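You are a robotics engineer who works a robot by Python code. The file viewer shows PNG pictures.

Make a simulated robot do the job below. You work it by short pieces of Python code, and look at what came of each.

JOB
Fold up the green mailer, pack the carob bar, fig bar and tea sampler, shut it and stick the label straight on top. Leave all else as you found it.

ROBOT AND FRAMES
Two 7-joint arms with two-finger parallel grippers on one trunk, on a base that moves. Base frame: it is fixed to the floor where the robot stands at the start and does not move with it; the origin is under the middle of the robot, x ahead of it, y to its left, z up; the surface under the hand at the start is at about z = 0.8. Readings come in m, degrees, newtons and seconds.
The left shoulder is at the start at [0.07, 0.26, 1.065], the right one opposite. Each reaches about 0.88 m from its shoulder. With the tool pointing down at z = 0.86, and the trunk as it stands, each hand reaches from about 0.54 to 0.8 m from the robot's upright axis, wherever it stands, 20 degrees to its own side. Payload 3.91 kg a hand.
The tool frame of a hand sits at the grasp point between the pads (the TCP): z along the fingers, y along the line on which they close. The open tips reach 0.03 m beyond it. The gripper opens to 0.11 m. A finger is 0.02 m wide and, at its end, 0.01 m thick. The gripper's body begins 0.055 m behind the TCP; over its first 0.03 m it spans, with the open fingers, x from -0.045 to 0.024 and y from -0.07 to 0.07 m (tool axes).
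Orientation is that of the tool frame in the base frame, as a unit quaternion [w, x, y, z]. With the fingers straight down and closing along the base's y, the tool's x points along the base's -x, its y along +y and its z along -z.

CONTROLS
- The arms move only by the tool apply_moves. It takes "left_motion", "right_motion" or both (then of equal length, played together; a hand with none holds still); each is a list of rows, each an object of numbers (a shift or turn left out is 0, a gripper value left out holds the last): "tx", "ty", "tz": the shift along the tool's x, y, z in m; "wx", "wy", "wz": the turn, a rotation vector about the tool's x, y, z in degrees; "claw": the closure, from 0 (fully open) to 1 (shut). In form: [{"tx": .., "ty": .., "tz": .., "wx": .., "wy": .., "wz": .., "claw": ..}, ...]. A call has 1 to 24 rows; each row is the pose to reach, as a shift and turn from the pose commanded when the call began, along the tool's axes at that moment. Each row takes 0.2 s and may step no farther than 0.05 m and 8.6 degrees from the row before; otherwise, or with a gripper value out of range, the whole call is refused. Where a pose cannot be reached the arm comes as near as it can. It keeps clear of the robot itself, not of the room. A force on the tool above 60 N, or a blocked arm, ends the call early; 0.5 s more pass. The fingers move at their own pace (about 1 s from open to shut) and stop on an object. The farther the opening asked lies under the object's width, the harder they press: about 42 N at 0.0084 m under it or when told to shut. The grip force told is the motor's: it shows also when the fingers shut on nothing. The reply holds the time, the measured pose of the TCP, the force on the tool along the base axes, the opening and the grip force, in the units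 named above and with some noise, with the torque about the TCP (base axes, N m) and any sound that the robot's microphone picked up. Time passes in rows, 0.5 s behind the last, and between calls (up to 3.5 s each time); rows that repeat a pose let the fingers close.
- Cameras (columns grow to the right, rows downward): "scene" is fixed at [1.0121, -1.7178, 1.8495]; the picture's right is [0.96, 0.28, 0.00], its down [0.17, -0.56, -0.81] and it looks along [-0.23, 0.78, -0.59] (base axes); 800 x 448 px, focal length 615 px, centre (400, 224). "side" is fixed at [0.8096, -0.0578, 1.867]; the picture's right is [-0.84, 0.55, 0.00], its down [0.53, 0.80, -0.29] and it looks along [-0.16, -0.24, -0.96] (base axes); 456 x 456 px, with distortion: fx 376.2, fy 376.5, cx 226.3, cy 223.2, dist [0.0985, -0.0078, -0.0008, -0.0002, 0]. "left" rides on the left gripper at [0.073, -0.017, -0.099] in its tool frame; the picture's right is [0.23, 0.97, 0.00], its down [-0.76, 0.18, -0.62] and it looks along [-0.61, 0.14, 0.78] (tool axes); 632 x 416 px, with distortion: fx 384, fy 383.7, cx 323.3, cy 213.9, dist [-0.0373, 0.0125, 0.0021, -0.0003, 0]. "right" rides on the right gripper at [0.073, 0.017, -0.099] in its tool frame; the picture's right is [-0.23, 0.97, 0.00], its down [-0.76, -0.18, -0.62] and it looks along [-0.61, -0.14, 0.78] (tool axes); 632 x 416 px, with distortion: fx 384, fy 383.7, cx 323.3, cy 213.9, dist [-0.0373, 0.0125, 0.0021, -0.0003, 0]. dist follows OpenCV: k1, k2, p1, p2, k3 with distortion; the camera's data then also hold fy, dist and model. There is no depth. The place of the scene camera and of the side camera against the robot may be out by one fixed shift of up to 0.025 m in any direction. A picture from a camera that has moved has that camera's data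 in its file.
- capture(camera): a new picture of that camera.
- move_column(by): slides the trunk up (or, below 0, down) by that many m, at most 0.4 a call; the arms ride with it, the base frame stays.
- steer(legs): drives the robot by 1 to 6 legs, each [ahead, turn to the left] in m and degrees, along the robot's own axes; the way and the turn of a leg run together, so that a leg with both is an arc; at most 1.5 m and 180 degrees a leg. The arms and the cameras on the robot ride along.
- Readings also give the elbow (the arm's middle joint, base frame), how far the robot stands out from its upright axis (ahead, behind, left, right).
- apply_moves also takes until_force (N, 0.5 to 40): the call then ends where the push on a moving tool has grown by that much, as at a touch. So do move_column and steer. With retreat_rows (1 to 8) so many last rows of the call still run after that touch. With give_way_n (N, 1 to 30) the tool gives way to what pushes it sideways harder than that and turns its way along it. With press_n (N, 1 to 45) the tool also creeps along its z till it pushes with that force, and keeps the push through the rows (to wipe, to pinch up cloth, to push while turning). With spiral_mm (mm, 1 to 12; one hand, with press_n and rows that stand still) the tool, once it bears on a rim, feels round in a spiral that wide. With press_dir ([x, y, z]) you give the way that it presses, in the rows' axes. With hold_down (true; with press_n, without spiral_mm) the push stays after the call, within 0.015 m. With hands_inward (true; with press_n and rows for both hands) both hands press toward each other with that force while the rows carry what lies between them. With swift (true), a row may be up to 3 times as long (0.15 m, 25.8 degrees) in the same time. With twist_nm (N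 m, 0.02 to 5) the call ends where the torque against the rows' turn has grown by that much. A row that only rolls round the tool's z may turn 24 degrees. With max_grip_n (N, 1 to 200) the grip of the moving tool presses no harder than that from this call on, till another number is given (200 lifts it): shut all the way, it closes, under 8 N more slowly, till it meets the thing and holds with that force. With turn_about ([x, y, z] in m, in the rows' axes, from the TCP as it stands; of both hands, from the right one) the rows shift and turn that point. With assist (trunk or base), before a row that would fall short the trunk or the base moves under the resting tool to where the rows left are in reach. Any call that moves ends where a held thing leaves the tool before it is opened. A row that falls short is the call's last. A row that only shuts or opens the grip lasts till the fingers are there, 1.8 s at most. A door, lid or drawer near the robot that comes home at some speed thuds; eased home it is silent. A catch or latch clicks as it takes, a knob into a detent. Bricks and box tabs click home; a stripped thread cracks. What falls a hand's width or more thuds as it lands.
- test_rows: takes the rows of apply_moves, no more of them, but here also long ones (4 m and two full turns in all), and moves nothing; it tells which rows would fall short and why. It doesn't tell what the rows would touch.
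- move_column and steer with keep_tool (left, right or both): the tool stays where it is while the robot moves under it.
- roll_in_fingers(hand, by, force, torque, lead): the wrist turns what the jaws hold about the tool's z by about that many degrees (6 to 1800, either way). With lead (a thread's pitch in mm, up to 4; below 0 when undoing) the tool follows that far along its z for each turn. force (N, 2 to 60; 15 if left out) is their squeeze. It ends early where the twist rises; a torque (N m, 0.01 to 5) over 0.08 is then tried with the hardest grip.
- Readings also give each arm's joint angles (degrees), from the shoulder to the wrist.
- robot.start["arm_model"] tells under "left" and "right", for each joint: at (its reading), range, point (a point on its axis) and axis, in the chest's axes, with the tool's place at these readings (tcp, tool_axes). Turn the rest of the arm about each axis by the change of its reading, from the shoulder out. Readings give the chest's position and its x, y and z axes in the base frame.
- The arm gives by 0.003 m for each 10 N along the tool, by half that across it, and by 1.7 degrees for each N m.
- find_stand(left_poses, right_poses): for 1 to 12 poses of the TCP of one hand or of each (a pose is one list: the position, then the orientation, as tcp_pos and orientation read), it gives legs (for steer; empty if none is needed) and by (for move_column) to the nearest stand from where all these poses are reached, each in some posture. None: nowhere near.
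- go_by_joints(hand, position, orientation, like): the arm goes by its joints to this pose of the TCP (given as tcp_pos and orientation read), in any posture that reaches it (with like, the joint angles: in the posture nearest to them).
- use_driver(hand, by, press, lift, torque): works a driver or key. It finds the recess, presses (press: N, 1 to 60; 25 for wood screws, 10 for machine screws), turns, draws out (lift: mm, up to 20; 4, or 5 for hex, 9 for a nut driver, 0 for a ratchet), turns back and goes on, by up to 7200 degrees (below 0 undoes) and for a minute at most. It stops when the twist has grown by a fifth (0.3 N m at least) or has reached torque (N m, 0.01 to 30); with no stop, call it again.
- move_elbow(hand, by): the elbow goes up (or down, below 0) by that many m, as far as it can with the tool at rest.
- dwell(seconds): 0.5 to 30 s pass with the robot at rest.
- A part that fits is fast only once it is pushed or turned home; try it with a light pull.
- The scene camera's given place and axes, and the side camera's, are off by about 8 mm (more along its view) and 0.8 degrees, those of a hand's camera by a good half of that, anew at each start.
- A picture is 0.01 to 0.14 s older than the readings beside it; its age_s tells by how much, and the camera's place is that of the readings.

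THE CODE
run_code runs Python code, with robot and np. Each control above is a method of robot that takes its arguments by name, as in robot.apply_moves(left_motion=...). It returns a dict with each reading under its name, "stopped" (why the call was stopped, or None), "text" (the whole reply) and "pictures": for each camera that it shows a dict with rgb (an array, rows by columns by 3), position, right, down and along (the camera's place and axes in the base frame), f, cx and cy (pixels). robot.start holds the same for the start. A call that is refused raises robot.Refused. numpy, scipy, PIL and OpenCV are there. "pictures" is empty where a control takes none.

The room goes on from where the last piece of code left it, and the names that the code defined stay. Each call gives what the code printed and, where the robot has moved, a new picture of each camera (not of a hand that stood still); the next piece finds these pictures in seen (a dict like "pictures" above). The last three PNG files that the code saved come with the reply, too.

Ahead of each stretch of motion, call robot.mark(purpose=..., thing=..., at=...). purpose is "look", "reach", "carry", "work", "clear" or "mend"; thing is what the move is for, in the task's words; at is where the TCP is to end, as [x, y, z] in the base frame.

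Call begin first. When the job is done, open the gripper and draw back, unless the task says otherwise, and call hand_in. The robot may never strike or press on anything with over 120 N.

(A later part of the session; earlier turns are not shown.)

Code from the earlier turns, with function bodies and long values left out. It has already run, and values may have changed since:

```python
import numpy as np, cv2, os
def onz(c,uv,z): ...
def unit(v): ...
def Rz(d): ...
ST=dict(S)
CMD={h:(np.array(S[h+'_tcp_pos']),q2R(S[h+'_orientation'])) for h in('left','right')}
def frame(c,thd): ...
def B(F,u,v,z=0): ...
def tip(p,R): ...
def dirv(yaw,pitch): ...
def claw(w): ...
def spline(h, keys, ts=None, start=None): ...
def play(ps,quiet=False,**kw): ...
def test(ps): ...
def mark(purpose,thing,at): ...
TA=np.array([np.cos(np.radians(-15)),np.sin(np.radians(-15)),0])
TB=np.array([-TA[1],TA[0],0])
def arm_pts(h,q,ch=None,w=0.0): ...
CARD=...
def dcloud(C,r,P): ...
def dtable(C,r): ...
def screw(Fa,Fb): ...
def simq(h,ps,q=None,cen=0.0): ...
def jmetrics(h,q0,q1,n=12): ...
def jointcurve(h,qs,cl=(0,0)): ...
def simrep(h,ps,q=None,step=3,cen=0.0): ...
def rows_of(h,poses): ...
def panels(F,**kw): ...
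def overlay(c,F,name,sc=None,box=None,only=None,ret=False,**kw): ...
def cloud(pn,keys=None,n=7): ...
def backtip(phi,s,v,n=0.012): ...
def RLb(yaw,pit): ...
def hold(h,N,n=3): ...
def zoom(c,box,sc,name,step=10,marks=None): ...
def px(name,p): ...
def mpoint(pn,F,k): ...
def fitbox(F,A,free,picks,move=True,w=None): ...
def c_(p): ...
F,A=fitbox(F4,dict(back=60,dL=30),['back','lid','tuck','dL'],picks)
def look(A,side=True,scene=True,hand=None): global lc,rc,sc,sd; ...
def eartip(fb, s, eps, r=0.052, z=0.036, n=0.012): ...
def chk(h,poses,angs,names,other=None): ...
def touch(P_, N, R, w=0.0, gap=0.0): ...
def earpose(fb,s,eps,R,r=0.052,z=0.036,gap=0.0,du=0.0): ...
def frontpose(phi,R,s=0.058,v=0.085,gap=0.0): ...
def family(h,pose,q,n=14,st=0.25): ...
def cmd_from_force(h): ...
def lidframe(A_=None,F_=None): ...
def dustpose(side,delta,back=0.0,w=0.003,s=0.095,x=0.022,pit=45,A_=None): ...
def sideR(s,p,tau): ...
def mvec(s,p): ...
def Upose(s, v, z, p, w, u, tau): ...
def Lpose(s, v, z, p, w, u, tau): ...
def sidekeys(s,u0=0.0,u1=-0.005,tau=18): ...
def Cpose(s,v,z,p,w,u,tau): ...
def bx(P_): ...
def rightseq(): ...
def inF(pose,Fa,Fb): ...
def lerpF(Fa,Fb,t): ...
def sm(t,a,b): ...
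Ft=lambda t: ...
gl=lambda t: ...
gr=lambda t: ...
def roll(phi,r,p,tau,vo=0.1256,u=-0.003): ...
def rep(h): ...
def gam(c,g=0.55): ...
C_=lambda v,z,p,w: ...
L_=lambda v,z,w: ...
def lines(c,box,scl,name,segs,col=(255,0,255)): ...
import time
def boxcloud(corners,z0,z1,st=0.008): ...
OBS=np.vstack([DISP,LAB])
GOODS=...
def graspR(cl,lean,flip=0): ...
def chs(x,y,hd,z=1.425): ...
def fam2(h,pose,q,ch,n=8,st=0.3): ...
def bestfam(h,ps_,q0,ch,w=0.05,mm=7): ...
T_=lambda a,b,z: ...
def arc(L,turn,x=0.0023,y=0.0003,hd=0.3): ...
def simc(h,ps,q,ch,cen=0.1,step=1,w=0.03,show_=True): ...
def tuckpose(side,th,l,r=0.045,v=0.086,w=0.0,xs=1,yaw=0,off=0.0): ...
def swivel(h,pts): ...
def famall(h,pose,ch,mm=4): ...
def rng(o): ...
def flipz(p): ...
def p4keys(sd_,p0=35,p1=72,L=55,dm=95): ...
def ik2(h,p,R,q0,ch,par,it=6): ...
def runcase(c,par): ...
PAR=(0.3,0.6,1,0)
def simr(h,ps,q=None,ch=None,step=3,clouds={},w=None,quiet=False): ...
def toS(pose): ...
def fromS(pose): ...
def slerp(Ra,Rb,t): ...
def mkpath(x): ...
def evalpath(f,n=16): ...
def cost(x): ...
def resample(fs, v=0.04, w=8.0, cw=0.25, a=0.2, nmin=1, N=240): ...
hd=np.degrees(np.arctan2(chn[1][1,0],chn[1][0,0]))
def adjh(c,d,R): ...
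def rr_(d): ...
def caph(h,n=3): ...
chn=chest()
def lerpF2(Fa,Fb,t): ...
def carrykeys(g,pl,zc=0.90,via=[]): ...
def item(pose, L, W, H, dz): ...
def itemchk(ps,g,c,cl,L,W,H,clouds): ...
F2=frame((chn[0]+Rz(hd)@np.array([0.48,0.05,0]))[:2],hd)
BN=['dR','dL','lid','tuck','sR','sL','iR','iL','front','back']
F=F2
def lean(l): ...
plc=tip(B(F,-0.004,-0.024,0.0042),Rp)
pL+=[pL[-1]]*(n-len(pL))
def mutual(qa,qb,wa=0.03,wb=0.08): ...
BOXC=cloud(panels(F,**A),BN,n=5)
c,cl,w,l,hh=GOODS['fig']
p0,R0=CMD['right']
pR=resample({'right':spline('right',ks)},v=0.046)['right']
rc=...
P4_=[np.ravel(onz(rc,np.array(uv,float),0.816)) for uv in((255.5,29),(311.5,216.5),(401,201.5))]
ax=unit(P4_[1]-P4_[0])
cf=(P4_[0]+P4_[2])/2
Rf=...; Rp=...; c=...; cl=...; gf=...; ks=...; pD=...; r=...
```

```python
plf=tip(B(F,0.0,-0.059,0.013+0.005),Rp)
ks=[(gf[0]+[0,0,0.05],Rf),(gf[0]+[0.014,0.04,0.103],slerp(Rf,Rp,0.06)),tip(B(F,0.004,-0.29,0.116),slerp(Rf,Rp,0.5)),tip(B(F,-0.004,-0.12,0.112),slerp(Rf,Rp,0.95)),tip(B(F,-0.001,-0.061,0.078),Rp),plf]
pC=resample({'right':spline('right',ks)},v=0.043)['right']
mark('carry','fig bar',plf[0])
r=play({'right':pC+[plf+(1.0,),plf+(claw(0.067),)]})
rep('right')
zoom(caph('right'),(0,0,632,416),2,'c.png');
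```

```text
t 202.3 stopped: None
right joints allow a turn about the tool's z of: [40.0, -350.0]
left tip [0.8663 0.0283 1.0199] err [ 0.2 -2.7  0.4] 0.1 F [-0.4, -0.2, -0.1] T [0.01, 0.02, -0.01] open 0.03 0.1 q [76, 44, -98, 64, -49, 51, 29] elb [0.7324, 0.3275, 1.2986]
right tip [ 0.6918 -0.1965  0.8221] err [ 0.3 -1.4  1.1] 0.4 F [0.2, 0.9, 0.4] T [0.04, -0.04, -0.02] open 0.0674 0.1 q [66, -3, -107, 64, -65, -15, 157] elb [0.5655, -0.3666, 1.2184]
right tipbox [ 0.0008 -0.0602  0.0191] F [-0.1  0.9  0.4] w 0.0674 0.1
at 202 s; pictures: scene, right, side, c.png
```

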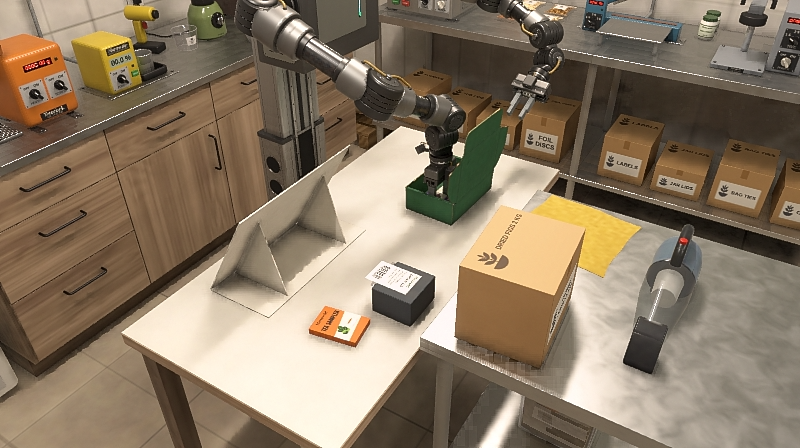

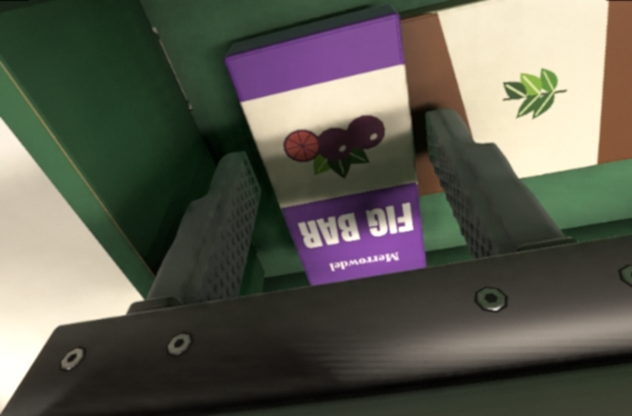

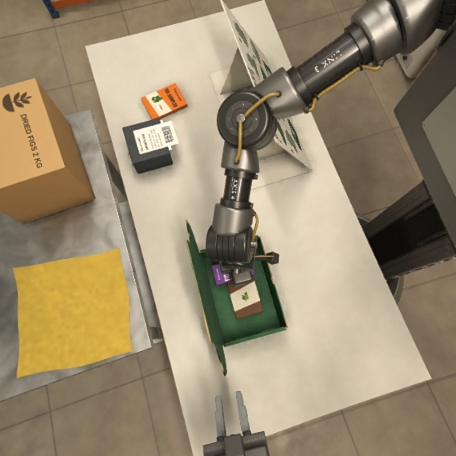

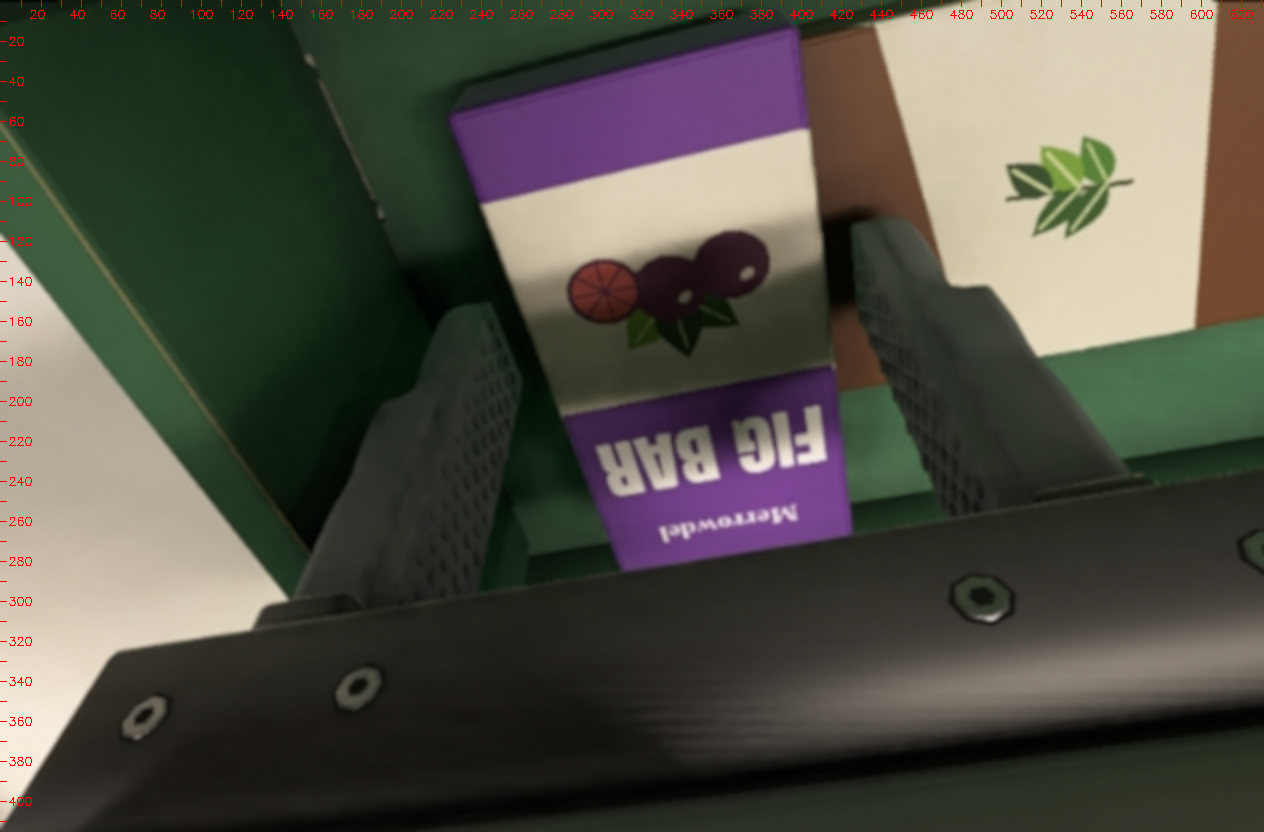

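```python
c,cl,w,l,hh=GOODS['tea'];LN=8;Rt=graspR(cl,LN,0)
gt=tip(np.r_[c,0.807]-0.004*dirv(cl-90,0),Rt)
p0,R0=CMD['right']
ks=[tip(B(F,0.0,-0.059,0.066),R0)+(claw(0.067),),tip(B(F,0.004,-0.11,0.108),R0)+(claw(0.075),),tip(B(F,0.025,-0.29,0.116),slerp(R0,Rt,0.25))+(claw(0.095),),tip(B(F,0.055,-0.52,0.112),slerp(R0,Rt,0.75))+(claw(0.108),),(gt[0]+[0,0.008,0.085],Rt,claw(0.108)),(gt[0]+[0,0,0.05],Rt,claw(0.108))]
pR=resample({'right':spline('right',ks)},v=0.046)['right'];print(len(pR))
pD=[(gt[0]+[0,0,dz],Rt,claw(0.108)) for dz in(0.035,0.016,0.004,0)]
qR_=simr('right',pR+pD,clouds={'box':BOXC,'obs':OBS},step=2)
Rpt=graspR(hd+90,LN,0);plt_=tip(B(F,0.006,0.036,0.013+0.0065),Rpt)
ksT=lambda gt,Rt:[(gt[0]+[0,0,0.055],Rt),(gt[0]+[0.012,0.03,0.102],Rt),tip(B(F,0.066,-0.46,0.116),slerp(Rt,Rpt,0.3)),tip(B(F,0.03,-0.27,0.116),slerp(Rt,Rpt,0.7)),tip(B(F,-0.002,-0.13,0.113),Rpt),tip(B(F,0.0,0.0,0.103),Rpt),tip(B(F,0.005,0.035,0.068),Rpt),plt_]
pC=resample({'right':spline('right',ksT(gt,Rt),start=gt+(1.0,))},v=0.045)['right'];print(len(pC))
qC=simr('right',pC,q=qR_[-1],clouds={'obs':OBS,'box':BOXC},step=2,w=0.085)
itemchk(pC,gt,c,cl,l,w,hh,[OBS,BOXC])
r=test({'right':pR+pD+pC})
```

```text
18
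   right 0 [  67.   -2. -105.   66.  -67.  -15.  158.] 0.0000 [ 0.57 -0.37  1.22] card 0.101 table 0.032 box 0.007 obs 0.311
   right 2 [  72.    3. -101.   79.  -75.  -15.  165.] 0.0000 [ 0.57 -0.41  1.26] card 0.138 table 0.096 box 0.019 obs 0.309
   right 4 [  75.   15. -101.   90.  -75.  -14.  164.] 0.0000 [ 0.55 -0.48  1.28] card 0.121 table 0.114 box 0.036 obs 0.231
   right 6 [  77.   27. -104.   95.  -71.  -14.  155.] 0.0000 [ 0.5  -0.55  1.29] card 0.076 table 0.117 box 0.057 obs 0.147
   right 8 [  79.   37. -106.   95.  -66.  -13.  142.] 0.0000 [ 0.46 -0.6   1.31] card 0.077 table 0.118 box 0.104 obs 0.077
   right 10 [  79.   47. -108.   91.  -61.  -10.  126.] 0.0000 [ 0.41 -0.63  1.32] card 0.080 table 0.117 box 0.177 obs 0.042
   right 12 [  79.   53. -109.   82.  -57.   -4.  110.] 0.0000 [ 0.37 -0.65  1.32] card 0.083 table 0.114 box 0.257 obs 0.043
   right 14 [  78.   56. -110.   68.  -52.    4.   94.] 0.0000 [ 0.35 -0.66  1.32] card 0.088 table 0.107 box 0.341 obs 0.033
   right 16 [  72.   51. -111.   50.  -47.   14.   84.] 0.0000 [ 0.37 -0.64  1.29] card 0.093 table 0.068 box 0.388 obs 0.048
   right 18 [  68.   48. -110.   43.  -44.   16.   82.] 0.0000 [ 0.38 -0.63  1.26] card 0.089 table 0.041 box 0.390 obs 0.047
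   right 20 [  63.   43. -110.   32.  -42.   21.   80.] 0.0000 [ 0.4  -0.61  1.23] card 0.081 table 0.010 box 0.393 obs 0.045
   right 21 [  62.   42. -110.   30.  -42.   21.   80.] 0.0000 [ 0.4  -0.6   1.23] card 0.078 table 0.006 box 0.391 obs 0.045
right min {'card': 0.075, 'table': 0.006, 'box': 0.007, 'obs': 0.033, 'err': 0.0}
21
   right 0 [  63.   44. -108.   35.  -44.   18.   79.] 0.0000 [ 0.39 -0.61  1.24] card 0.084 table 0.018 obs 0.053 box 0.393
   right 2 [  71.   53. -103.   54.  -53.    8.   81.] 0.0000 [ 0.36 -0.65  1.29] card 0.096 table 0.089 obs 0.049 box 0.382
   right 4 [ 74.  55. -98.  72. -58.  -3.  95.] 0.0000 [ 0.35 -0.65  1.3 ] card 0.097 table 0.115 obs 0.037 box 0.305
   right 6 [ 73.  51. -96.  85. -62. -12. 112.] 0.0000 [ 0.38 -0.64  1.3 ] card 0.094 table 0.118 obs 0.040 box 0.218
   right 8 [ 73.  44. -96.  93. -66. -19. 129.] 0.0000 [ 0.41 -0.62  1.29] card 0.085 table 0.118 obs 0.048 box 0.138
   right 10 [ 73.  35. -97.  98. -71. -23. 146.] 0.0000 [ 0.46 -0.58  1.28] card 0.073 table 0.118 obs 0.110 box 0.076
   right 12 [ 73.  23. -98.  99. -75. -26. 163.] 0.0000 [ 0.51 -0.52  1.27] card 0.082 table 0.117 obs 0.192 box 0.049
   right 14 [  74.   10. -102.   95.  -76.  -25.  172.] 0.0103 [ 0.56 -0.45  1.27] card 0.146 table 0.114 obs 0.276 box 0.052
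   right 16 [  72.   -4. -100.   80.  -77.  -24.  172.] 0.0065 [ 0.58 -0.36  1.26] card 0.140 table 0.109 obs 0.358 box 0.051
   right 18 [  68.  -15. -105.   59.  -69.  -21.  164.] 0.0000 [ 0.58 -0.29  1.24] card 0.135 table 0.064 obs 0.394 box 0.027
   right 20 [  63.  -17. -106.   50.  -64.  -22.  157.] 0.0000 [ 0.56 -0.27  1.21] card 0.116 table 0.021 obs 0.389 box 0.018
right min {'card': 0.068, 'table': 0.018, 'obs': 0.037, 'box': 0.018, 'err': 0.013}
[np.float64(0.038), np.float64(0.038), np.float64(0.028), np.float64(0.026), np.float64(0.031), np.float64(0.033), np.float64(0.034), np.float64(0.034), np.float64(0.037), np.float64(0.066), np.float64(0.065), np.float64(0.027), np.float64(0.009), np.float64(0.018), np.float64(0.025), np.float64(0.026), np.float64(0.024), np.float64(0.018), np.float64(0.013), np.float64(0.011), np.float64(0.011)]
every row is in reach
at 202 s; pictures: scene, side
```

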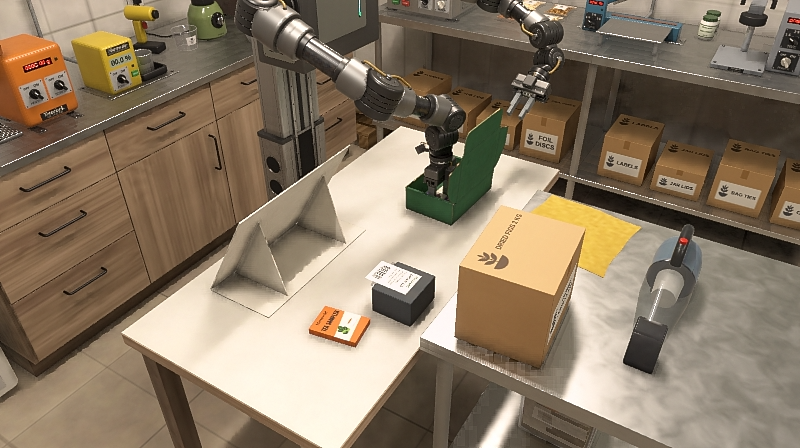

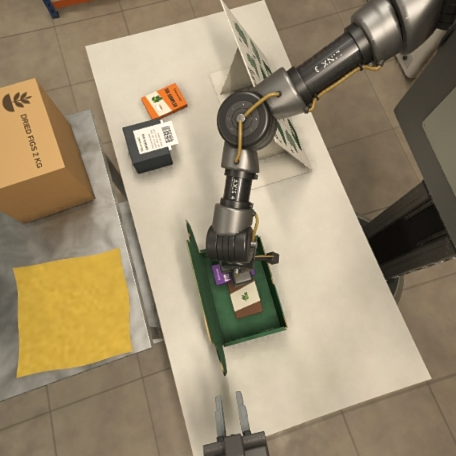

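```python
mark('reach','tea sampler',gt[0]);r=play({'right':pR})
rc=caph('right');rcT1=rc;zoom(rc,(0,0,632,416),2,'c.png');
```

```text
t 206.4 stopped: None
right joints allow a turn about the tool's z of: [360.0, -280.0]
left tip [0.8665 0.0308 1.0194] err [ 0.4 -0.2 -0.1] 0.1 F [0.2, -0.1, -0.2] T [-0.03, 0.04, 0.0] open 0.03 0.0 q [75, 44, -98, 64, -49, 51, 28] elb [0.7306, 0.3225, 1.305]
right tip [ 0.5807 -0.7661  0.8566] err [ 1.2 -0.4 -0.4] 0.2 F [0.5, -0.4, -0.2] T [0.02, -0.02, -0.02] open 0.1075 0.0 q [69, 49, -110, 45, -46, 15, 82] elb [0.3806, -0.6348, 1.2726]
at 206 s; pictures: scene, right, side, c.png
```

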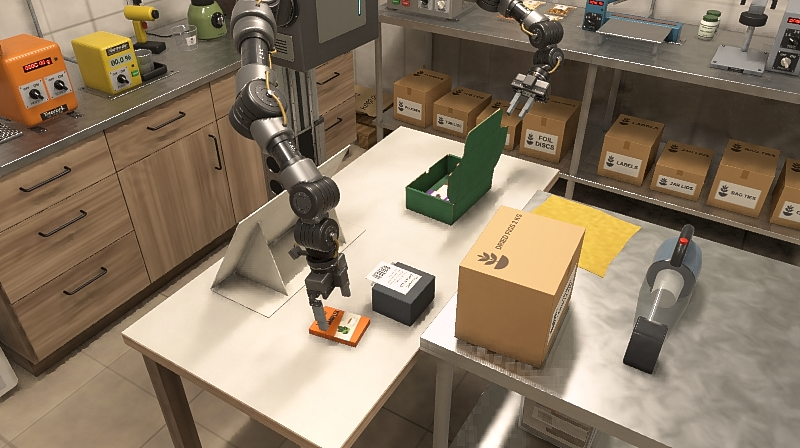

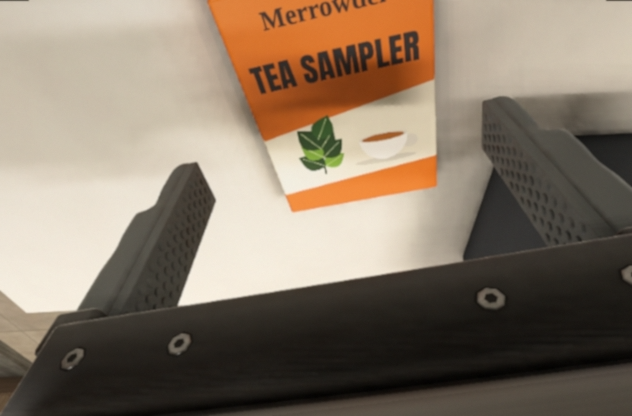

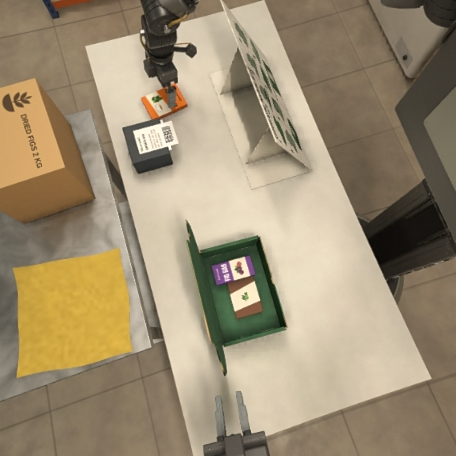

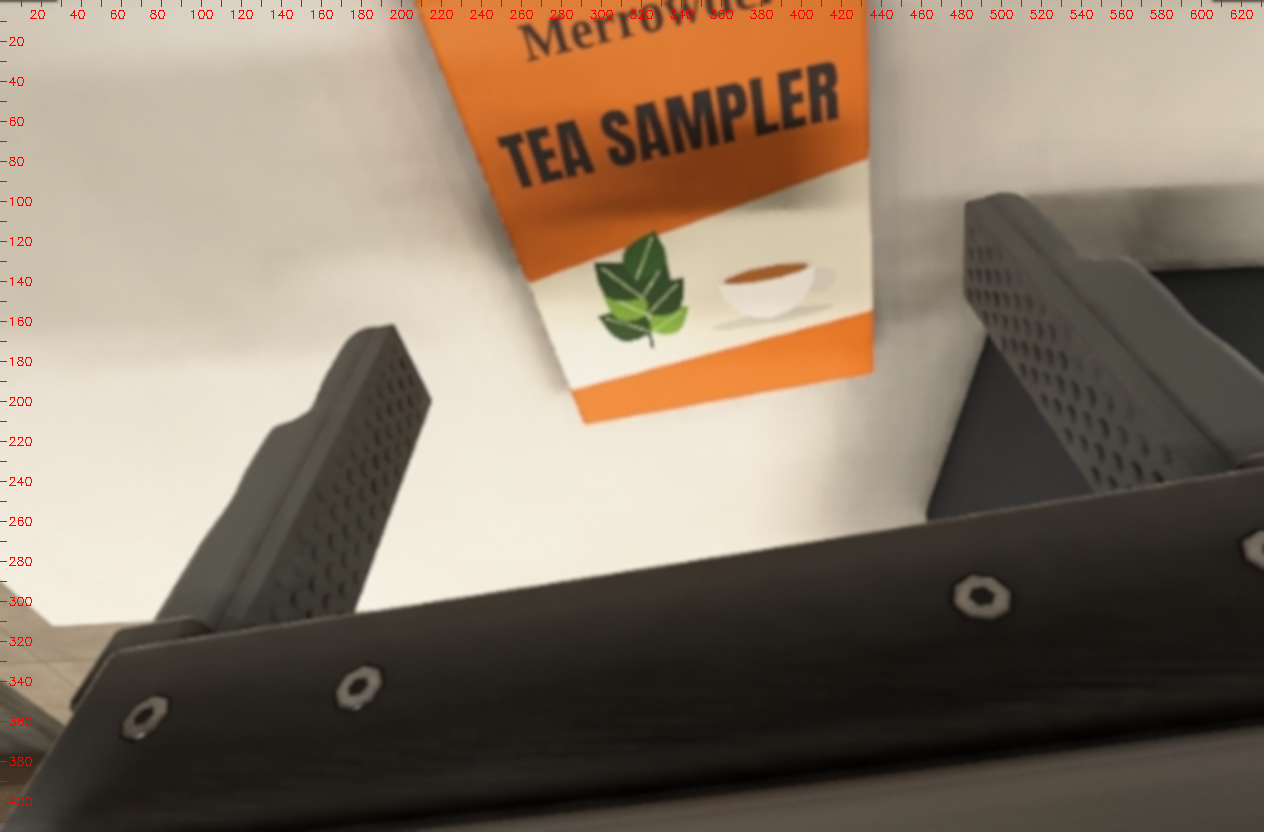

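```python
P4_=[np.ravel(onz(rc,np.array(uv,float),0.817)) for uv in((291.5,211),(435.5,185.5),(210,0),(431,0))];print(np.round(P4_,4))
ax=unit(P4_[0]-P4_[2]+P4_[1]-P4_[3]);ct=(P4_[0]+P4_[1])/2-0.0595*ax;an=np.degrees(np.arctan2(ax[1],ax[0]));print(ct,an,np.linalg.norm(P4_[1]-P4_[0]))
if np.linalg.norm(ct[:2]-c)<0.012:
    c=ct[:2];cl=an+90;GOODS['tea']=(c,cl,w,l,hh);Rt=graspR(cl,LN,0);gt=tip(np.r_[c,0.807]-0.002*ax,Rt)
    pD=[(gt[0]+[0,0,dz],Rt,claw(0.106)) for dz in(0.036,0.017,0.005,0)]+[gt+(1.0,)]*3
    r=play({'right':pD})
    plt_=tip(B(F,0.004,0.034,0.013+0.0062),Rpt)
    Rq=Rz(-8)@Rpt
    ks=[(gt[0]+[0,0,0.055],Rt),(gt[0]+[0.012,0.03,0.104],Rt),tip(B(F,0.06,-0.46,0.118),slerp(Rt,Rq,0.4)),tip(B(F,0.012,-0.29,0.116),slerp(Rt,Rq,0.9)),tip(B(F,-0.016,-0.15,0.110),Rq),tip(B(F,-0.006,0.0,0.101),slerp(Rq,Rpt,0.7)),tip(B(F,0.003,0.033,0.068),Rpt),plt_]
    pC=resample({'right':spline('right',ks)},v=0.045)['right'];print(len(pC))
    qC=simr('right',pC,clouds={'obs':OBS,'box':BOXC},step=3,w=0.085)
    itemchk(pC,gt,c,cl,l,w,hh,[OBS,BOXC]);r=test({'right':pC})
```

```text
[[ 0.6397 -0.8102  0.817 ]
 [ 0.6477 -0.7282  0.817 ]
 [ 0.5247 -0.7975  0.817 ]
 [ 0.551  -0.7192  0.817 ]]
[ 0.5845 -0.7631  0.817 ] -5.853318376019025 0.0823855545293497
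t 209.5 stopped: None
right joints allow a turn about the tool's z of: [110.0, -280.0]
left tip [0.867  0.0309 1.0191] err [ 0.9 -0.1 -0.4] 0.1 F [0.8, 0.7, 0.2] T [0.01, -0.01, 0.0] open 0.03 0.0 q [76, 44, -98, 64, -49, 51, 28] elb [0.7334, 0.3295, 1.3015]
right tip [ 0.5849 -0.7611  0.8066] err [ 2.3  1.7 -0.4] 0.3 F [0.9, -0.1, 1.2] T [0.0, 0.0, 0.0] open 0.0829 15.0 q [63, 42, -114, 33, -40, 22, 84] elb [0.4051, -0.6066, 1.2331]
21
   right 0 [  65.   44. -111.   37.  -42.   19.   83.] 0.0000 [ 0.39 -0.62  1.24] card 0.085 table 0.018 obs 0.048 box 0.389
   right 3 [  76.   55. -104.   65.  -55.    3.   90.] 0.0000 [ 0.36 -0.66  1.31] card 0.098 table 0.112 obs 0.039 box 0.346
   right 6 [ 74.  51. -99.  87. -61. -13. 119.] 0.0000 [ 0.38 -0.65  1.3 ] card 0.088 table 0.120 obs 0.042 box 0.216
   right 9 [ 73.  40. -98. 101. -69. -23. 152.] 0.0000 [ 0.43 -0.61  1.28] card 0.061 table 0.119 obs 0.088 box 0.108
   right 12 [  73.   22. -100.  103.  -77.  -27.  172.] 0.0215 [ 0.51 -0.52  1.27] card 0.074 table 0.114 obs 0.200 box 0.048
   right 15 [ 67.   3. -92.  88. -84. -31. 172.] 0.0334 [ 0.56 -0.4   1.23] card 0.106 table 0.109 obs 0.326 box 0.032
   right 18 [ 65. -14. -98.  58. -72. -27. 160.] 0.0000 [ 0.57 -0.29  1.22] card 0.119 table 0.063 obs 0.384 box 0.029
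   right 20 [  61.  -16. -101.   49.  -66.  -27.  153.] 0.0000 [ 0.56 -0.28  1.2 ] card 0.103 table 0.021 obs 0.381 box 0.020
right min {'card': 0.052, 'table': 0.018, 'obs': 0.039, 'box': 0.02, 'err': 0.042}
[np.float64(0.036), np.float64(0.036), np.float64(0.026), np.float64(0.028), np.float64(0.033), np.float64(0.035), np.float64(0.036), np.float64(0.036), np.float64(0.036), np.float64(0.059), np.float64(0.079), np.float64(0.044), np.float64(0.026), np.float64(0.03), np.float64(0.028), np.float64(0.026), np.float64(0.027), np.float64(0.024), np.float64(0.017), np.float64(0.015), np.float64(0.015)]
right hand would fall short: row 13, 14, 15, 16, 17, 18 (row 13: joint 5, 7 at its end (1 is at the shoulder); short by 0.009 m and 0.0 degrees; another posture of the arm reaches the last pose; with assist the robot looks for a place from which the rows are in reach)
at 210 s; pictures: scene, right, side
```

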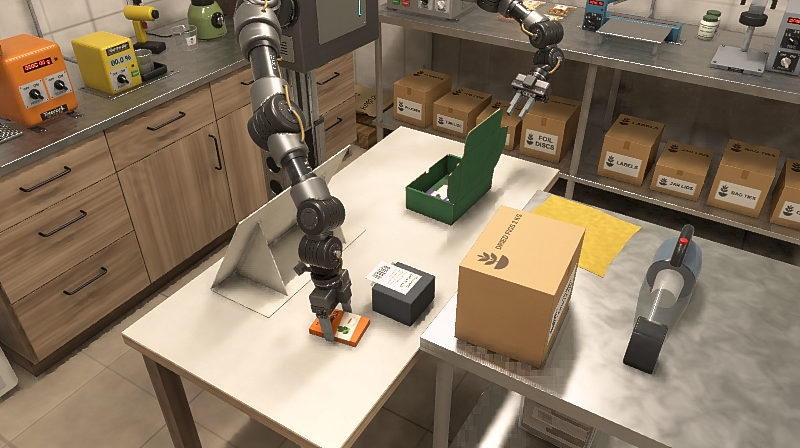

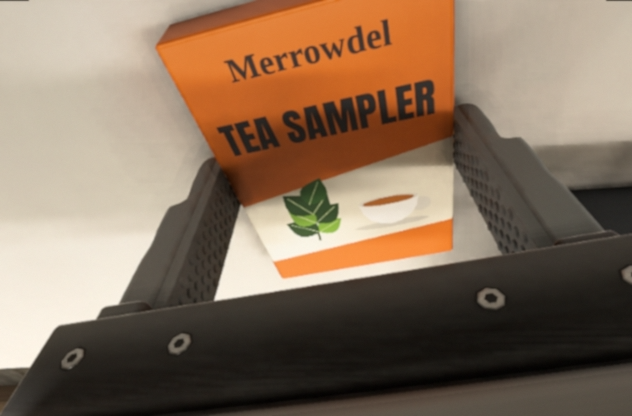

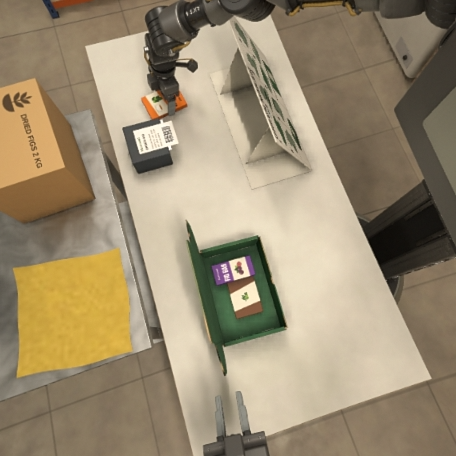

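```python
Rq=Rz(11)@Rpt
ks=[(gt[0]+[0,0,0.055],Rt),(gt[0]+[0.012,0.03,0.104],Rt),tip(B(F,0.058,-0.46,0.118),slerp(Rt,Rq,0.4)),tip(B(F,0.008,-0.29,0.116),slerp(Rt,Rq,0.9)),tip(B(F,-0.02,-0.15,0.110),Rq),tip(B(F,-0.008,0.0,0.101),slerp(Rq,Rpt,0.6)),tip(B(F,0.003,0.033,0.068),Rpt),plt_]
pC=resample({'right':spline('right',ks)},v=0.045)['right'];print(len(pC))
qC=simr('right',pC,clouds={'obs':OBS,'box':BOXC},quiet=True,w=0.085)
itemchk(pC,gt,c,cl,l,w,hh,[OBS,BOXC]);r=test({'right':pC})
if 'every row' in r['text']:
    mark('carry','tea sampler',plt_[0])
    r=play({'right':pC+[plt_+(1.0,),plt_+(claw(0.096),)]})
    rep('right');zoom(caph('right'),(0,0,632,416),2,'c.png')
```

```text
21
right min {'card': 0.044, 'table': 0.018, 'obs': 0.039, 'box': 0.02, 'err': 0.0}
[np.float64(0.036), np.float64(0.036), np.float64(0.026), np.float64(0.028), np.float64(0.033), np.float64(0.035), np.float64(0.036), np.float64(0.036), np.float64(0.041), np.float64(0.073), np.float64(0.066), np.float64(0.043), np.float64(0.041), np.float64(0.029), np.float64(0.028), np.float64(0.026), np.float64(0.025), np.float64(0.024), np.float64(0.017), np.float64(0.015), np.float64(0.015)]
every row is in reach
t 214.4 stopped: None
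right joints allow a turn about the tool's z of: [60.0, -350.0]
left tip [0.8678 0.0292 1.0185] err [ 1.7 -1.8 -1. ] 0.3 F [0.7, 0.0, -0.6] T [-0.02, 0.02, 0.01] open 0.03 0.2 q [75, 44, -98, 64, -49, 51, 28] elb [0.7305, 0.328, 1.2997]
right tip [ 0.7248 -0.1061  0.8201] err [ 0.5  1.9 -2.1] 0.3 F [0.1, 0.1, 0.0] T [-0.01, 0.0, 0.0] open 0.096 0.0 q [61, -16, -102, 49, -65, -26, 153] elb [0.5606, -0.2725, 1.2024]
right tipbox [0.0039 0.036  0.0171] F [0.1 0.1 0. ] w 0.096 0.0
at 214 s; pictures: scene, right, side, c.png
```

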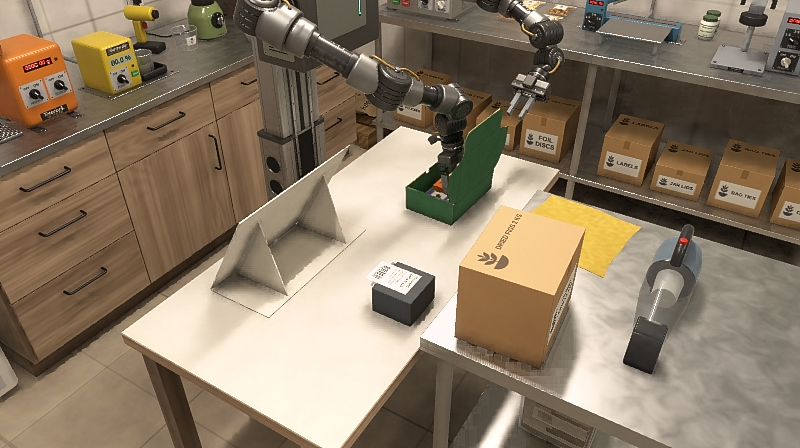

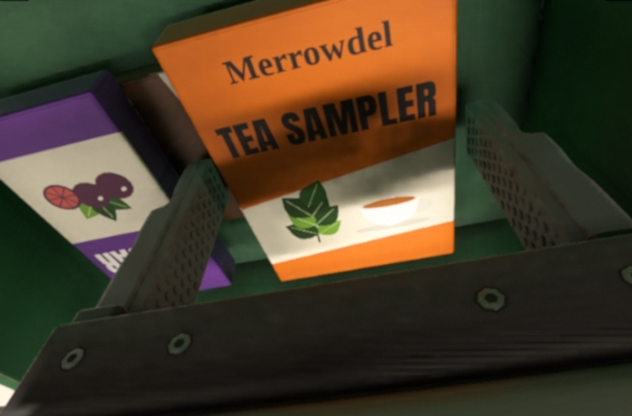

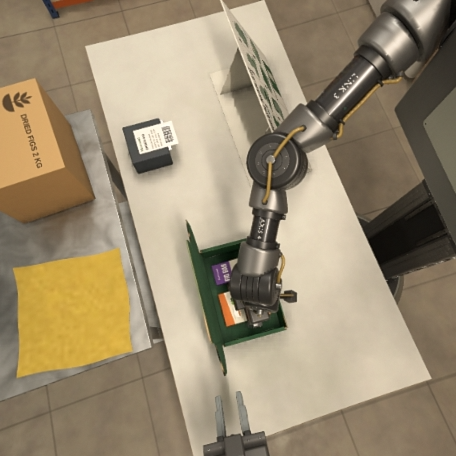

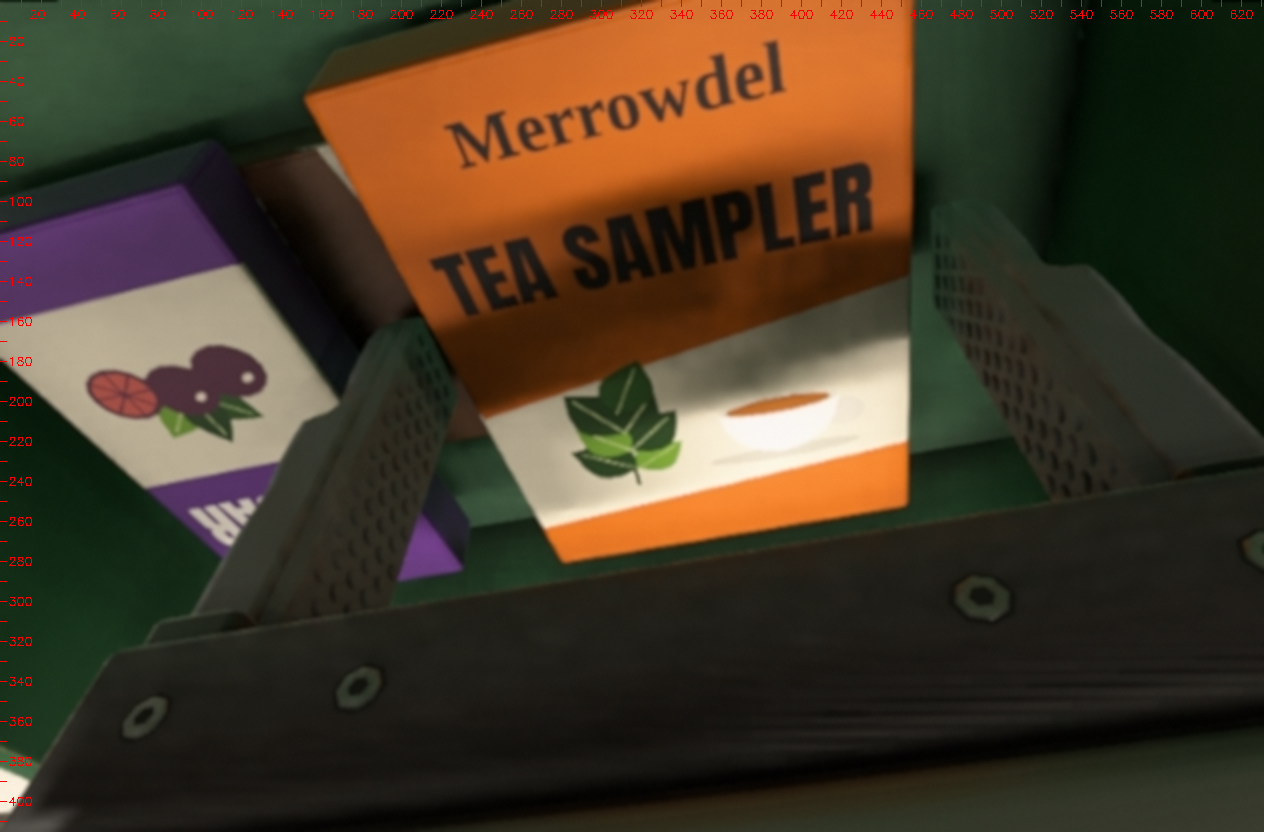

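```python
F=F2;A.update(dR=-3,dL=-3);LAM0=A['back']+A['lid']-90
PIT0=35
waitR=dustpose(-1,-3,back=0.075,w=0.03,s=0.1,x=0.036,pit=PIT0,A_=A)
p0,R0=CMD['right']
ks=[tip(B(F,0.002,0.034,0.07),R0)+(claw(0.096),),tip(B(F,-0.005,-0.02,0.115),slerp(R0,waitR[1],0.12))+(claw(0.08),),tip(B(F,0.015,-0.17,0.175),slerp(R0,waitR[1],0.6))+(claw(0.04),),tip(B(F,0.062,-0.215,0.212),slerp(R0,waitR[1],0.92))+(claw(0.03),),waitR]
pR=resample({'right':spline('right',ks)},v=0.046,w=8.4)['right'];print(len(pR))
BOXC=cloud(panels(F,**A),BN,n=5)
qR_=simr('right',pR,clouds={'box':BOXC,'obs':OBS},step=3)
def p4f(sd_,Fa,Fb,p0=35,p1=70,L=55,d0=-3,dm=95,l0=-4,s=0.1,x=0.036,w=0.0):
    def f(t):
        global F
        keep=F;F=lerpF2(Fa,Fb,sm(t,0.0,0.75))
        a=np.clip(t/0.62,0,1);b=np.clip((t-0.58)/0.42,0,1);b=b*b/(0.3) if b<0.15 else b-0.075;b/=0.925
        out=dustpose(sd_,d0+(dm-d0)*a,s=s,x=x,w=w,pit=p0+(p1-p0)*b,A_=lean(l0+(L-l0)*b));F=keep;return out
    return f
qL0=np.array(ST['left_joint angles'])
for fw,lt in((0.48,0.05),(0.53,0.10),(0.53,0.15),(0.56,0.12)):
    Fb=frame((chn[0]+Rz(hd)@np.array([fw,lt,0]))[:2],hd);print('--',fw,lt,Fb[0]@TA,Fb[0]@TB)
    P4=resample({'left':p4f(1,F2,Fb),'right':p4f(-1,F2,Fb)},v=0.02,w=7);print(len(P4['left']))
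    a=simr('left',P4['left'],q=qL0,step=100);b=simr('right',P4['right'],q=qR_[-1],step=6);print(min(mutual(a,b,0,0)))
```

```text
16
   right 0 [ 61. -15. -99.  52. -68. -28. 154.] 0.0000 [ 0.56 -0.28  1.21] card 0.106 table 0.033 box 0.016 obs 0.381
   right 3 [ 67.   1. -92.  87. -77. -34. 161.] 0.0000 [ 0.56 -0.4   1.23] card 0.110 table 0.113 box 0.061 obs 0.333
   right 6 [ 68.  26. -92. 109. -58. -32. 129.] 0.0000 [ 0.49 -0.54  1.25] card 0.092 table 0.145 box 0.062 obs 0.277
   right 9 [ 65.  44. -90. 110. -41. -12.  90.] 0.0000 [ 0.4  -0.62  1.26] card 0.072 table 0.170 box 0.052 obs 0.219
   right 12 [ 68.  48. -90.  95. -39.  17.  61.] 0.0000 [ 0.39 -0.63  1.28] card 0.124 table 0.202 box 0.043 obs 0.159
   right 15 [ 73.  39. -95.  73. -42.  40.  42.] 0.0000 [ 0.45 -0.6   1.29] card 0.145 table 0.208 box 0.041 obs 0.141
right min {'card': 0.063, 'table': 0.033, 'box': 0.016, 'obs': 0.141, 'err': 0.0}
-- 0.48 0.05 0.7216401853972874 0.04945076738183885
23
   left 0 [ 68.  40. -92.  67. -45.  41.  34.] 0.0000 [0.73 0.31 1.26] card 0.502 table 0.166
   left 22 [  64.    6. -147.  106.  -22. -114.  172.] 0.0156 [0.71 0.11 1.19] card 0.318 table 0.048
left min {'card': 0.318, 'table': 0.048, 'err': 0.016}
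   right 0 [ 67.  33. -92.  73. -37.  32.  44.] 0.0000 [ 0.46 -0.57  1.25] card 0.110 table 0.166
   right 6 [ 52.  43. -82. 106. -21. -20.  70.] 0.0000 [ 0.38 -0.6   1.2 ] card 0.065 table 0.174
   right 12 [ 48.  29. -94. 115.  19. -75.  66.] 0.0000 [ 0.42 -0.53  1.15] card 0.007 table 0.175
   right 18 [  71.    1. -144.  109.   24. -106.  126.] 0.0000 [ 0.56 -0.4   1.24] card 0.058 table 0.116
   right 22 [  63.   -4. -147.   99.   -5. -112.  156.] 0.0000 [ 0.55 -0.37  1.18] card 0.046 table 0.042
right min {'card': 0.007, 'table': 0.042, 'err': 0.0}
0.051
-- 0.53 0.1 0.7743319370081665 0.0966056113766759
22
   left 0 [ 68.  40. -92.  67. -45.  41.  34.] 0.0000 [0.73 0.31 1.26] card 0.502 table 0.166
   left 21 [  72.    7. -147.  104.  -22. -106.  172.] 0.0671 [0.73 0.11 1.24] card 0.321 table 0.071
left min {'card': 0.298, 'table': 0.071, 'err': 0.192}
   right 0 [ 67.  33. -92.  73. -37.  32.  44.] 0.0000 [ 0.46 -0.57  1.25] card 0.110 table 0.166
   right 6 [ 53.  40. -81. 104. -22. -22.  71.] 0.0000 [ 0.39 -0.59  1.2 ] card 0.057 table 0.174
   right 12 [ 49.  21. -86. 105.   1. -77.  80.] 0.0000 [ 0.45 -0.49  1.14] card -0.001 table 0.175
   right 18 [  67.   -2. -136.   96.   16.  -99.  124.] 0.0000 [ 0.56 -0.38  1.21] card 0.076 table 0.094
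   right 21 [  64.   -8. -146.   88.   10. -103.  141.] 0.0000 [ 0.55 -0.34  1.19] card 0.077 table 0.042
right min {'card': -0.001, 'table': 0.042, 'err': 0.0}
0.011
-- 0.53 0.15 0.7771003908161875 0.14652890917953393
22
   left 0 [ 68.  40. -92.  67. -45.  41.  34.] 0.0000 [0.73 0.31 1.26] card 0.502 table 0.166
   left 21 [  27.   36. -103.   97.   82.  -35.   40.] 0.0000 [0.58 0.33 1.09] card 0.435 table 0.042
left min {'card': 0.425, 'table': 0.042, 'err': 0.0}
   right 0 [ 67.  33. -92.  73. -37.  32.  44.] 0.0000 [ 0.46 -0.57  1.25] card 0.110 table 0.166
   right 6 [ 53.  38. -82. 104. -22. -24.  71.] 0.0000 [ 0.4  -0.59  1.19] card 0.052 table 0.174
   right 12 [ 49.  15. -87. 101.   1. -78.  81.] 0.0000 [ 0.48 -0.46  1.14] card -0.001 table 0.175
   right 18 [  63.   -6. -131.   89.   16.  -98.  119.] 0.0000 [ 0.55 -0.35  1.19] card 0.072 table 0.094
   right 21 [  61.  -13. -144.   80.   16. -101.  131.] 0.0000 [ 0.55 -0.31  1.18] card 0.069 table 0.042
right min {'card': -0.003, 'table': 0.042, 'err': 0.0}
0.056
-- 0.56 0.12 0.8053932972130898 0.11491385821300648
22
   left 0 [ 68.  40. -92.  67. -45.  41.  34.] 0.0000 [0.73 0.31 1.26] card 0.502 table 0.166
   left 21 [  32.   32. -106.   93.   80.  -40.   42.] 0.0000 [0.6  0.3  1.09] card 0.407 table 0.042
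left min {'card': 0.4, 'table': 0.042, 'err': 0.0}
   right 0 [ 67.  33. -92.  73. -37.  32.  44.] 0.0000 [ 0.46 -0.57  1.25] card 0.110 table 0.166
   right 6 [ 53.  39. -81. 102. -22. -22.  71.] 0.0000 [ 0.4  -0.59  1.2 ] card 0.056 table 0.174
   right 12 [ 49.  18. -83. 100.  -6. -74.  83.] 0.0000 [ 0.47 -0.48  1.14] card 0.000 table 0.175
   right 18 [  65.   -2. -131.   89.   16.  -94.  120.] 0.0000 [ 0.55 -0.38  1.2 ] card 0.083 table 0.094
   right 21 [  63.   -9. -145.   81.   18.  -98.  131.] 0.0000 [ 0.55 -0.33  1.19] card 0.075 table 0.042
right min {'card': 0.0, 'table': 0.042, 'err': 0.0}
0.055
at 214 s; pictures: none, as the robot has not moved
```

```python
t0=time.time()
for hd2 in(10,):
  for fw,zc in((0.50,1.38),(0.54,1.38),(0.57,1.38),(0.54,1.43),(0.57,1.43),(0.57,1.30)):
    for pit in(45,52,60):
        ch=(np.r_[chn[0][:2],zc],Rz(hd2));Fa=frame((ch[0]+Rz(hd2)@np.array([0.48,0.05,0]))[:2],hd2);Fb=frame((ch[0]+Rz(hd2)@np.array([fw,0.0,0]))[:2],hd2)
        s_=''
        for h,sd_,q in(('left',1,qL0),('right',-1,qR_[-1])):
            f=p4f(sd_,Fa,Fb,p0=pit,p1=pit,L=52,s=0.105,x=0.034);q=q.copy();em=0;dc=dt=9;Q=[]
            for i,t in enumerate(np.linspace(0,1,23)):
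                x_=f(t);q,e,pts=ik2(h,x_[0],x_[1],q,ch,PAR,it=1 if i else 6)
                if e>1e-3: q,e,pts=ik2(h,x_[0],x_[1],q,ch,PAR,it=4)
                C,rr=arm_pts(h,q,ch);em=max(em,e);dc=min(dc,dcloud(C,rr,CARD));dt=min(dt,dtable(C,rr));Q.append(q)
            Q=np.array(Q);s_+=' | %s err %.3f card %.3f tab %.3f J3 %d J4 %d J5 %d..%d J6 %d J7 %d step %d'%(h[0],em,dc,dt,Q[:,2].min(),Q[:,3].min(),Q[:,4].min(),Q[:,4].max(),Q[:,5].min(),Q[:,6].max(),np.abs(np.diff(Q,axis=0)).max())
        print(fw,zc,pit,s_)
print(time.time()-t0)
```

```text
0.5 1.38 45  | l err 0.116 card 0.366 tab -0.003 J3 -147 J4 69 J5 -84..-19 J6 -115 J7 172 step 34 | r err 0.126 card 0.067 tab -0.003 J3 -147 J4 73 J5 -84..-19 J6 -115 J7 172 step 35
0.5 1.38 52  | l err 0.088 card 0.382 tab 0.012 J3 -147 J4 72 J5 -84..-20 J6 -115 J7 172 step 33 | r err 0.089 card 0.059 tab 0.012 J3 -147 J4 74 J5 -84..-20 J6 -115 J7 172 step 33
0.5 1.38 60  | l err 0.096 card 0.398 tab 0.032 J3 -143 J4 75 J5 -84..-25 J6 -115 J7 172 step 34 | r err 0.096 card 0.045 tab 0.032 J3 -143 J4 75 J5 -84..-25 J6 -115 J7 172 step 34
0.54 1.38 45  | l err 0.035 card 0.384 tab 0.007 J3 -147 J4 69 J5 -84..-19 J6 -115 J7 172 step 16 | r err 0.035 card 0.136 tab 0.007 J3 -147 J4 73 J5 -84..-19 J6 -115 J7 172 step 19
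0.54 1.38 52  | l err 0.015 card 0.397 tab 0.022 J3 -147 J4 72 J5 -84..-20 J6 -115 J7 172 step 20 | r err 0.015 card 0.128 tab 0.022 J3 -147 J4 74 J5 -84..-20 J6 -115 J7 172 step 20
0.54 1.38 60  | l err 0.019 card 0.413 tab 0.034 J3 -146 J4 75 J5 -84..-21 J6 -109 J7 172 step 23 | r err 0.020 card 0.115 tab 0.034 J3 -146 J4 75 J5 -84..-21 J6 -110 J7 172 step 23
0.57 1.38 45  | l err 0.032 card 0.397 tab 0.014 J3 -147 J4 69 J5 -72..-18 J6 -113 J7 172 step 19 | r err 0.032 card 0.162 tab 0.014 J3 -147 J4 73 J5 -73..-18 J6 -113 J7 172 step 18
0.57 1.38 52  | l err 0.022 card 0.406 tab 0.025 J3 -147 J4 72 J5 -77..-19 J6 -110 J7 172 step 13 | r err 0.022 card 0.188 tab 0.025 J3 -147 J4 74 J5 -76..-19 J6 -110 J7 172 step 13
0.57 1.38 60  | l err 0.006 card 0.422 tab 0.036 J3 -147 J4 75 J5 -74..-20 J6 -104 J7 172 step 13 | r err 0.006 card 0.198 tab 0.036 J3 -147 J4 75 J5 -74..-20 J6 -104 J7 172 step 13
0.54 1.43 45  | l err 0.048 card 0.370 tab 0.020 J3 -147 J4 61 J5 -47..0 J6 -112 J7 172 step 24 | r err 0.048 card 0.130 tab 0.019 J3 -147 J4 66 J5 -48..-1 J6 -112 J7 172 step 24
0.54 1.43 52  | l err 0.039 card 0.377 tab 0.033 J3 -147 J4 65 J5 -70..-14 J6 -109 J7 172 step 18 | r err 0.039 card 0.178 tab 0.033 J3 -147 J4 67 J5 -70..-15 J6 -109 J7 172 step 18
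0.54 1.43 60  | l err 0.028 card 0.391 tab 0.047 J3 -147 J4 68 J5 -73..-18 J6 -105 J7 172 step 15 | r err 0.028 card 0.209 tab 0.047 J3 -147 J4 69 J5 -73..-18 J6 -105 J7 172 step 15
0.57 1.43 45  | l err 0.054 card 0.381 tab 0.021 J3 -147 J4 61 J5 -47..13 J6 -107 J7 172 step 21 | r err 0.054 card 0.147 tab 0.021 J3 -147 J4 62 J5 -44..10 J6 -107 J7 172 step 21
0.57 1.43 52  | l err 0.046 card 0.387 tab 0.035 J3 -147 J4 65 J5 -62..2 J6 -104 J7 172 step 19 | r err 0.046 card 0.185 tab 0.035 J3 -147 J4 67 J5 -63..1 J6 -104 J7 172 step 18
0.57 1.43 60  | l err 0.036 card 0.399 tab 0.050 J3 -147 J4 68 J5 -69..-3 J6 -99 J7 172 step 17 | r err 0.036 card 0.211 tab 0.050 J3 -147 J4 69 J5 -68..-4 J6 -99 J7 172 step 16
0.57 1.3 45  | l err 0.065 card 0.424 tab -0.011 J3 -146 J4 78 J5 -84..-22 J6 -115 J7 172 step 38 | r err 0.066 card 0.047 tab -0.011 J3 -146 J4 81 J5 -84..-22 J6 -115 J7 172 step 38
0.57 1.3 52  | l err 0.076 card 0.424 tab 0.012 J3 -138 J4 80 J5 -84..-30 J6 -115 J7 172 step 40 | r err 0.076 card 0.040 tab 0.012 J3 -138 J4 82 J5 -84..-30 J6 -115 J7 172 step 40
0.57 1.3 60  | l err 0.086 card 0.426 tab 0.034 J3 -127 J4 81 J5 -84..-43 J6 -111 J7 172 step 48 | r err 0.086 card 0.031 tab 0.034 J3 -127 J4 82 J5 -84..-43 J6 -111 J7 172 step 48
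9.155433893203735
at 214 s; pictures: none, as the robot has not moved
```

```python
def flappt(sd_,delta,l,s,x,off=0.0):
    o,es_,ev_,en=lidframe(lean(l));d=np.radians(delta)
    ex=sd_*ev_*np.cos(d)+en*np.sin(d);nn=-sd_*ev_*np.sin(d)+en*np.cos(d)
    return o+sd_*0.113*ev_-0.001*en+s*es_+x*ex-off*nn,ex,nn,es_
def p4g(sd_,Fa,Fb,pit=35,L=53,d0=-3,d1=50,dm=96,l0=-4,s=0.105,x=0.038,wo=0.04,t1=0.4,t2=0.66):
    global F
    keep=F;F=Fb
    k1=dustpose(sd_,d1,s=s,x=x,w=0,pit=pit,A_=lean(l0));R1=k1[1];nn1=flappt(sd_,d1,l0,s,x)[2];ys=-np.sign(R1[:,1]@nn1)     # the outer finger's side
    pr=np.radians(pit);sc_,xc_=s+0.009*np.cos(pr),x-0.009*np.sin(pr)      # the flap's point under the pad's upper corner
    F=keep
    def f(t):
        global F
        keep=F
        if t<=t1:
            F=lerpF2(Fa,Fb,sm(t,0,t1));out=dustpose(sd_,d0+(d1-d0)*t/t1,s=s,x=x,w=0,pit=pit,A_=lean(l0))
        else:
            F=Fb;a=np.clip((t-t1)/(t2-t1),0,1);b=np.clip((t-t2+0.04)/(1-t2+0.04),0,1);b=(b*b/0.24 if b<0.12 else b-0.06)/0.94
            w=wo*np.clip(a/0.7,0,1);P_=flappt(sd_,d1+(dm-d1)*a,l0+(L-l0)*b,sc_,xc_,0.001*min(1,a*5))[0]
            out=tip(P_+0.009*R1[:,0]-ys*(w/2)*R1[:,1],R1)+(claw(w),)
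        F=keep;return out
    return f
t0=time.time()
for hd2,fw,lt,zc,pit in((10,0.52,0.0,1.38,35),(10,0.55,0.0,1.38,35),(10,0.52,0.0,1.43,35),(2,0.55,0.05,1.38,35),(2,0.55,0.05,1.43,35),(-18.2,0.56,0.15,1.43,35)):
        ch=(np.r_[chn[0][:2],zc],Rz(hd2));Fa=frame((ch[0]+Rz(hd2)@np.array([0.48,0.05,0]))[:2],hd2);Fb=frame((ch[0]+Rz(hd2)@np.array([fw,lt,0]))[:2],hd2)
        s_=''
        for h,sd_,q in(('left',1,qL0),('right',-1,qR_[-1])):
            f=p4g(sd_,Fa,Fb,pit=pit);q=q.copy();em=0;dc=dt=9;Q=[]
            for i,t in enumerate(np.linspace(0,1,23)):
                x_=f(t);q,e,pts=ik2(h,x_[0],x_[1],q,ch,PAR,it=1 if i else 6)
                if e>1e-3: q,e,pts=ik2(h,x_[0],x_[1],q,ch,PAR,it=4)
                C,rr=arm_pts(h,q,ch);em=max(em,e);dc=min(dc,dcloud(C,rr,CARD));dt=min(dt,dtable(C,rr));Q.append(q)
            Q=np.array(Q);s_+=' | %s err %.3f card %.3f end %s'%(h[0],em,dc,Q[-1].round(0))
        print(hd2,fw,lt,zc,'b %.2f'%(Fb[0]@TB),s_)
```

```text
10 0.52 0.0 1.38 b 0.25  | l err 0.000 card 0.498 end [ 31.  42. -79. 113.  -1. -38.  55.] | r err 0.000 card 0.060 end [ 35.  43. -84. 113.   2. -38.  57.]
10 0.55 0.0 1.38 b 0.26  | l err 0.000 card 0.512 end [ 35.  41. -79. 109.  -5. -36.  59.] | r err 0.000 card 0.075 end [ 39.  41. -84. 109.  -2. -35.  61.]
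10 0.52 0.0 1.43 b 0.25  | l err 0.000 card 0.498 end [ 26.  39. -77. 104.   3. -32.  50.] | r err 0.000 card 0.060 end [ 30.  40. -83. 104.   6. -32.  52.]
2 0.55 0.05 1.38 b 0.23  | l err 0.000 card 0.514 end [ 34.  47. -77. 109.  -6. -30.  60.] | r err 0.000 card 0.031 end [ 40.  35. -86. 107.  -1. -41.  61.]
2 0.55 0.05 1.43 b 0.23  | l err 0.000 card 0.514 end [ 29.  44. -75. 101.  -2. -24.  54.] | r err 0.000 card 0.032 end [ 35.  32. -85.  98.   3. -34.  55.]
-18.2 0.56 0.15 1.43 b 0.14  | l err 0.000 card 0.493 end [ 28.  53. -72.  97.  -5. -10.  56.] | r err 0.000 card -0.009 end [ 39.  18. -90.  90.   5. -40.  58.]
at 214 s; pictures: none, as the robot has not moved
```

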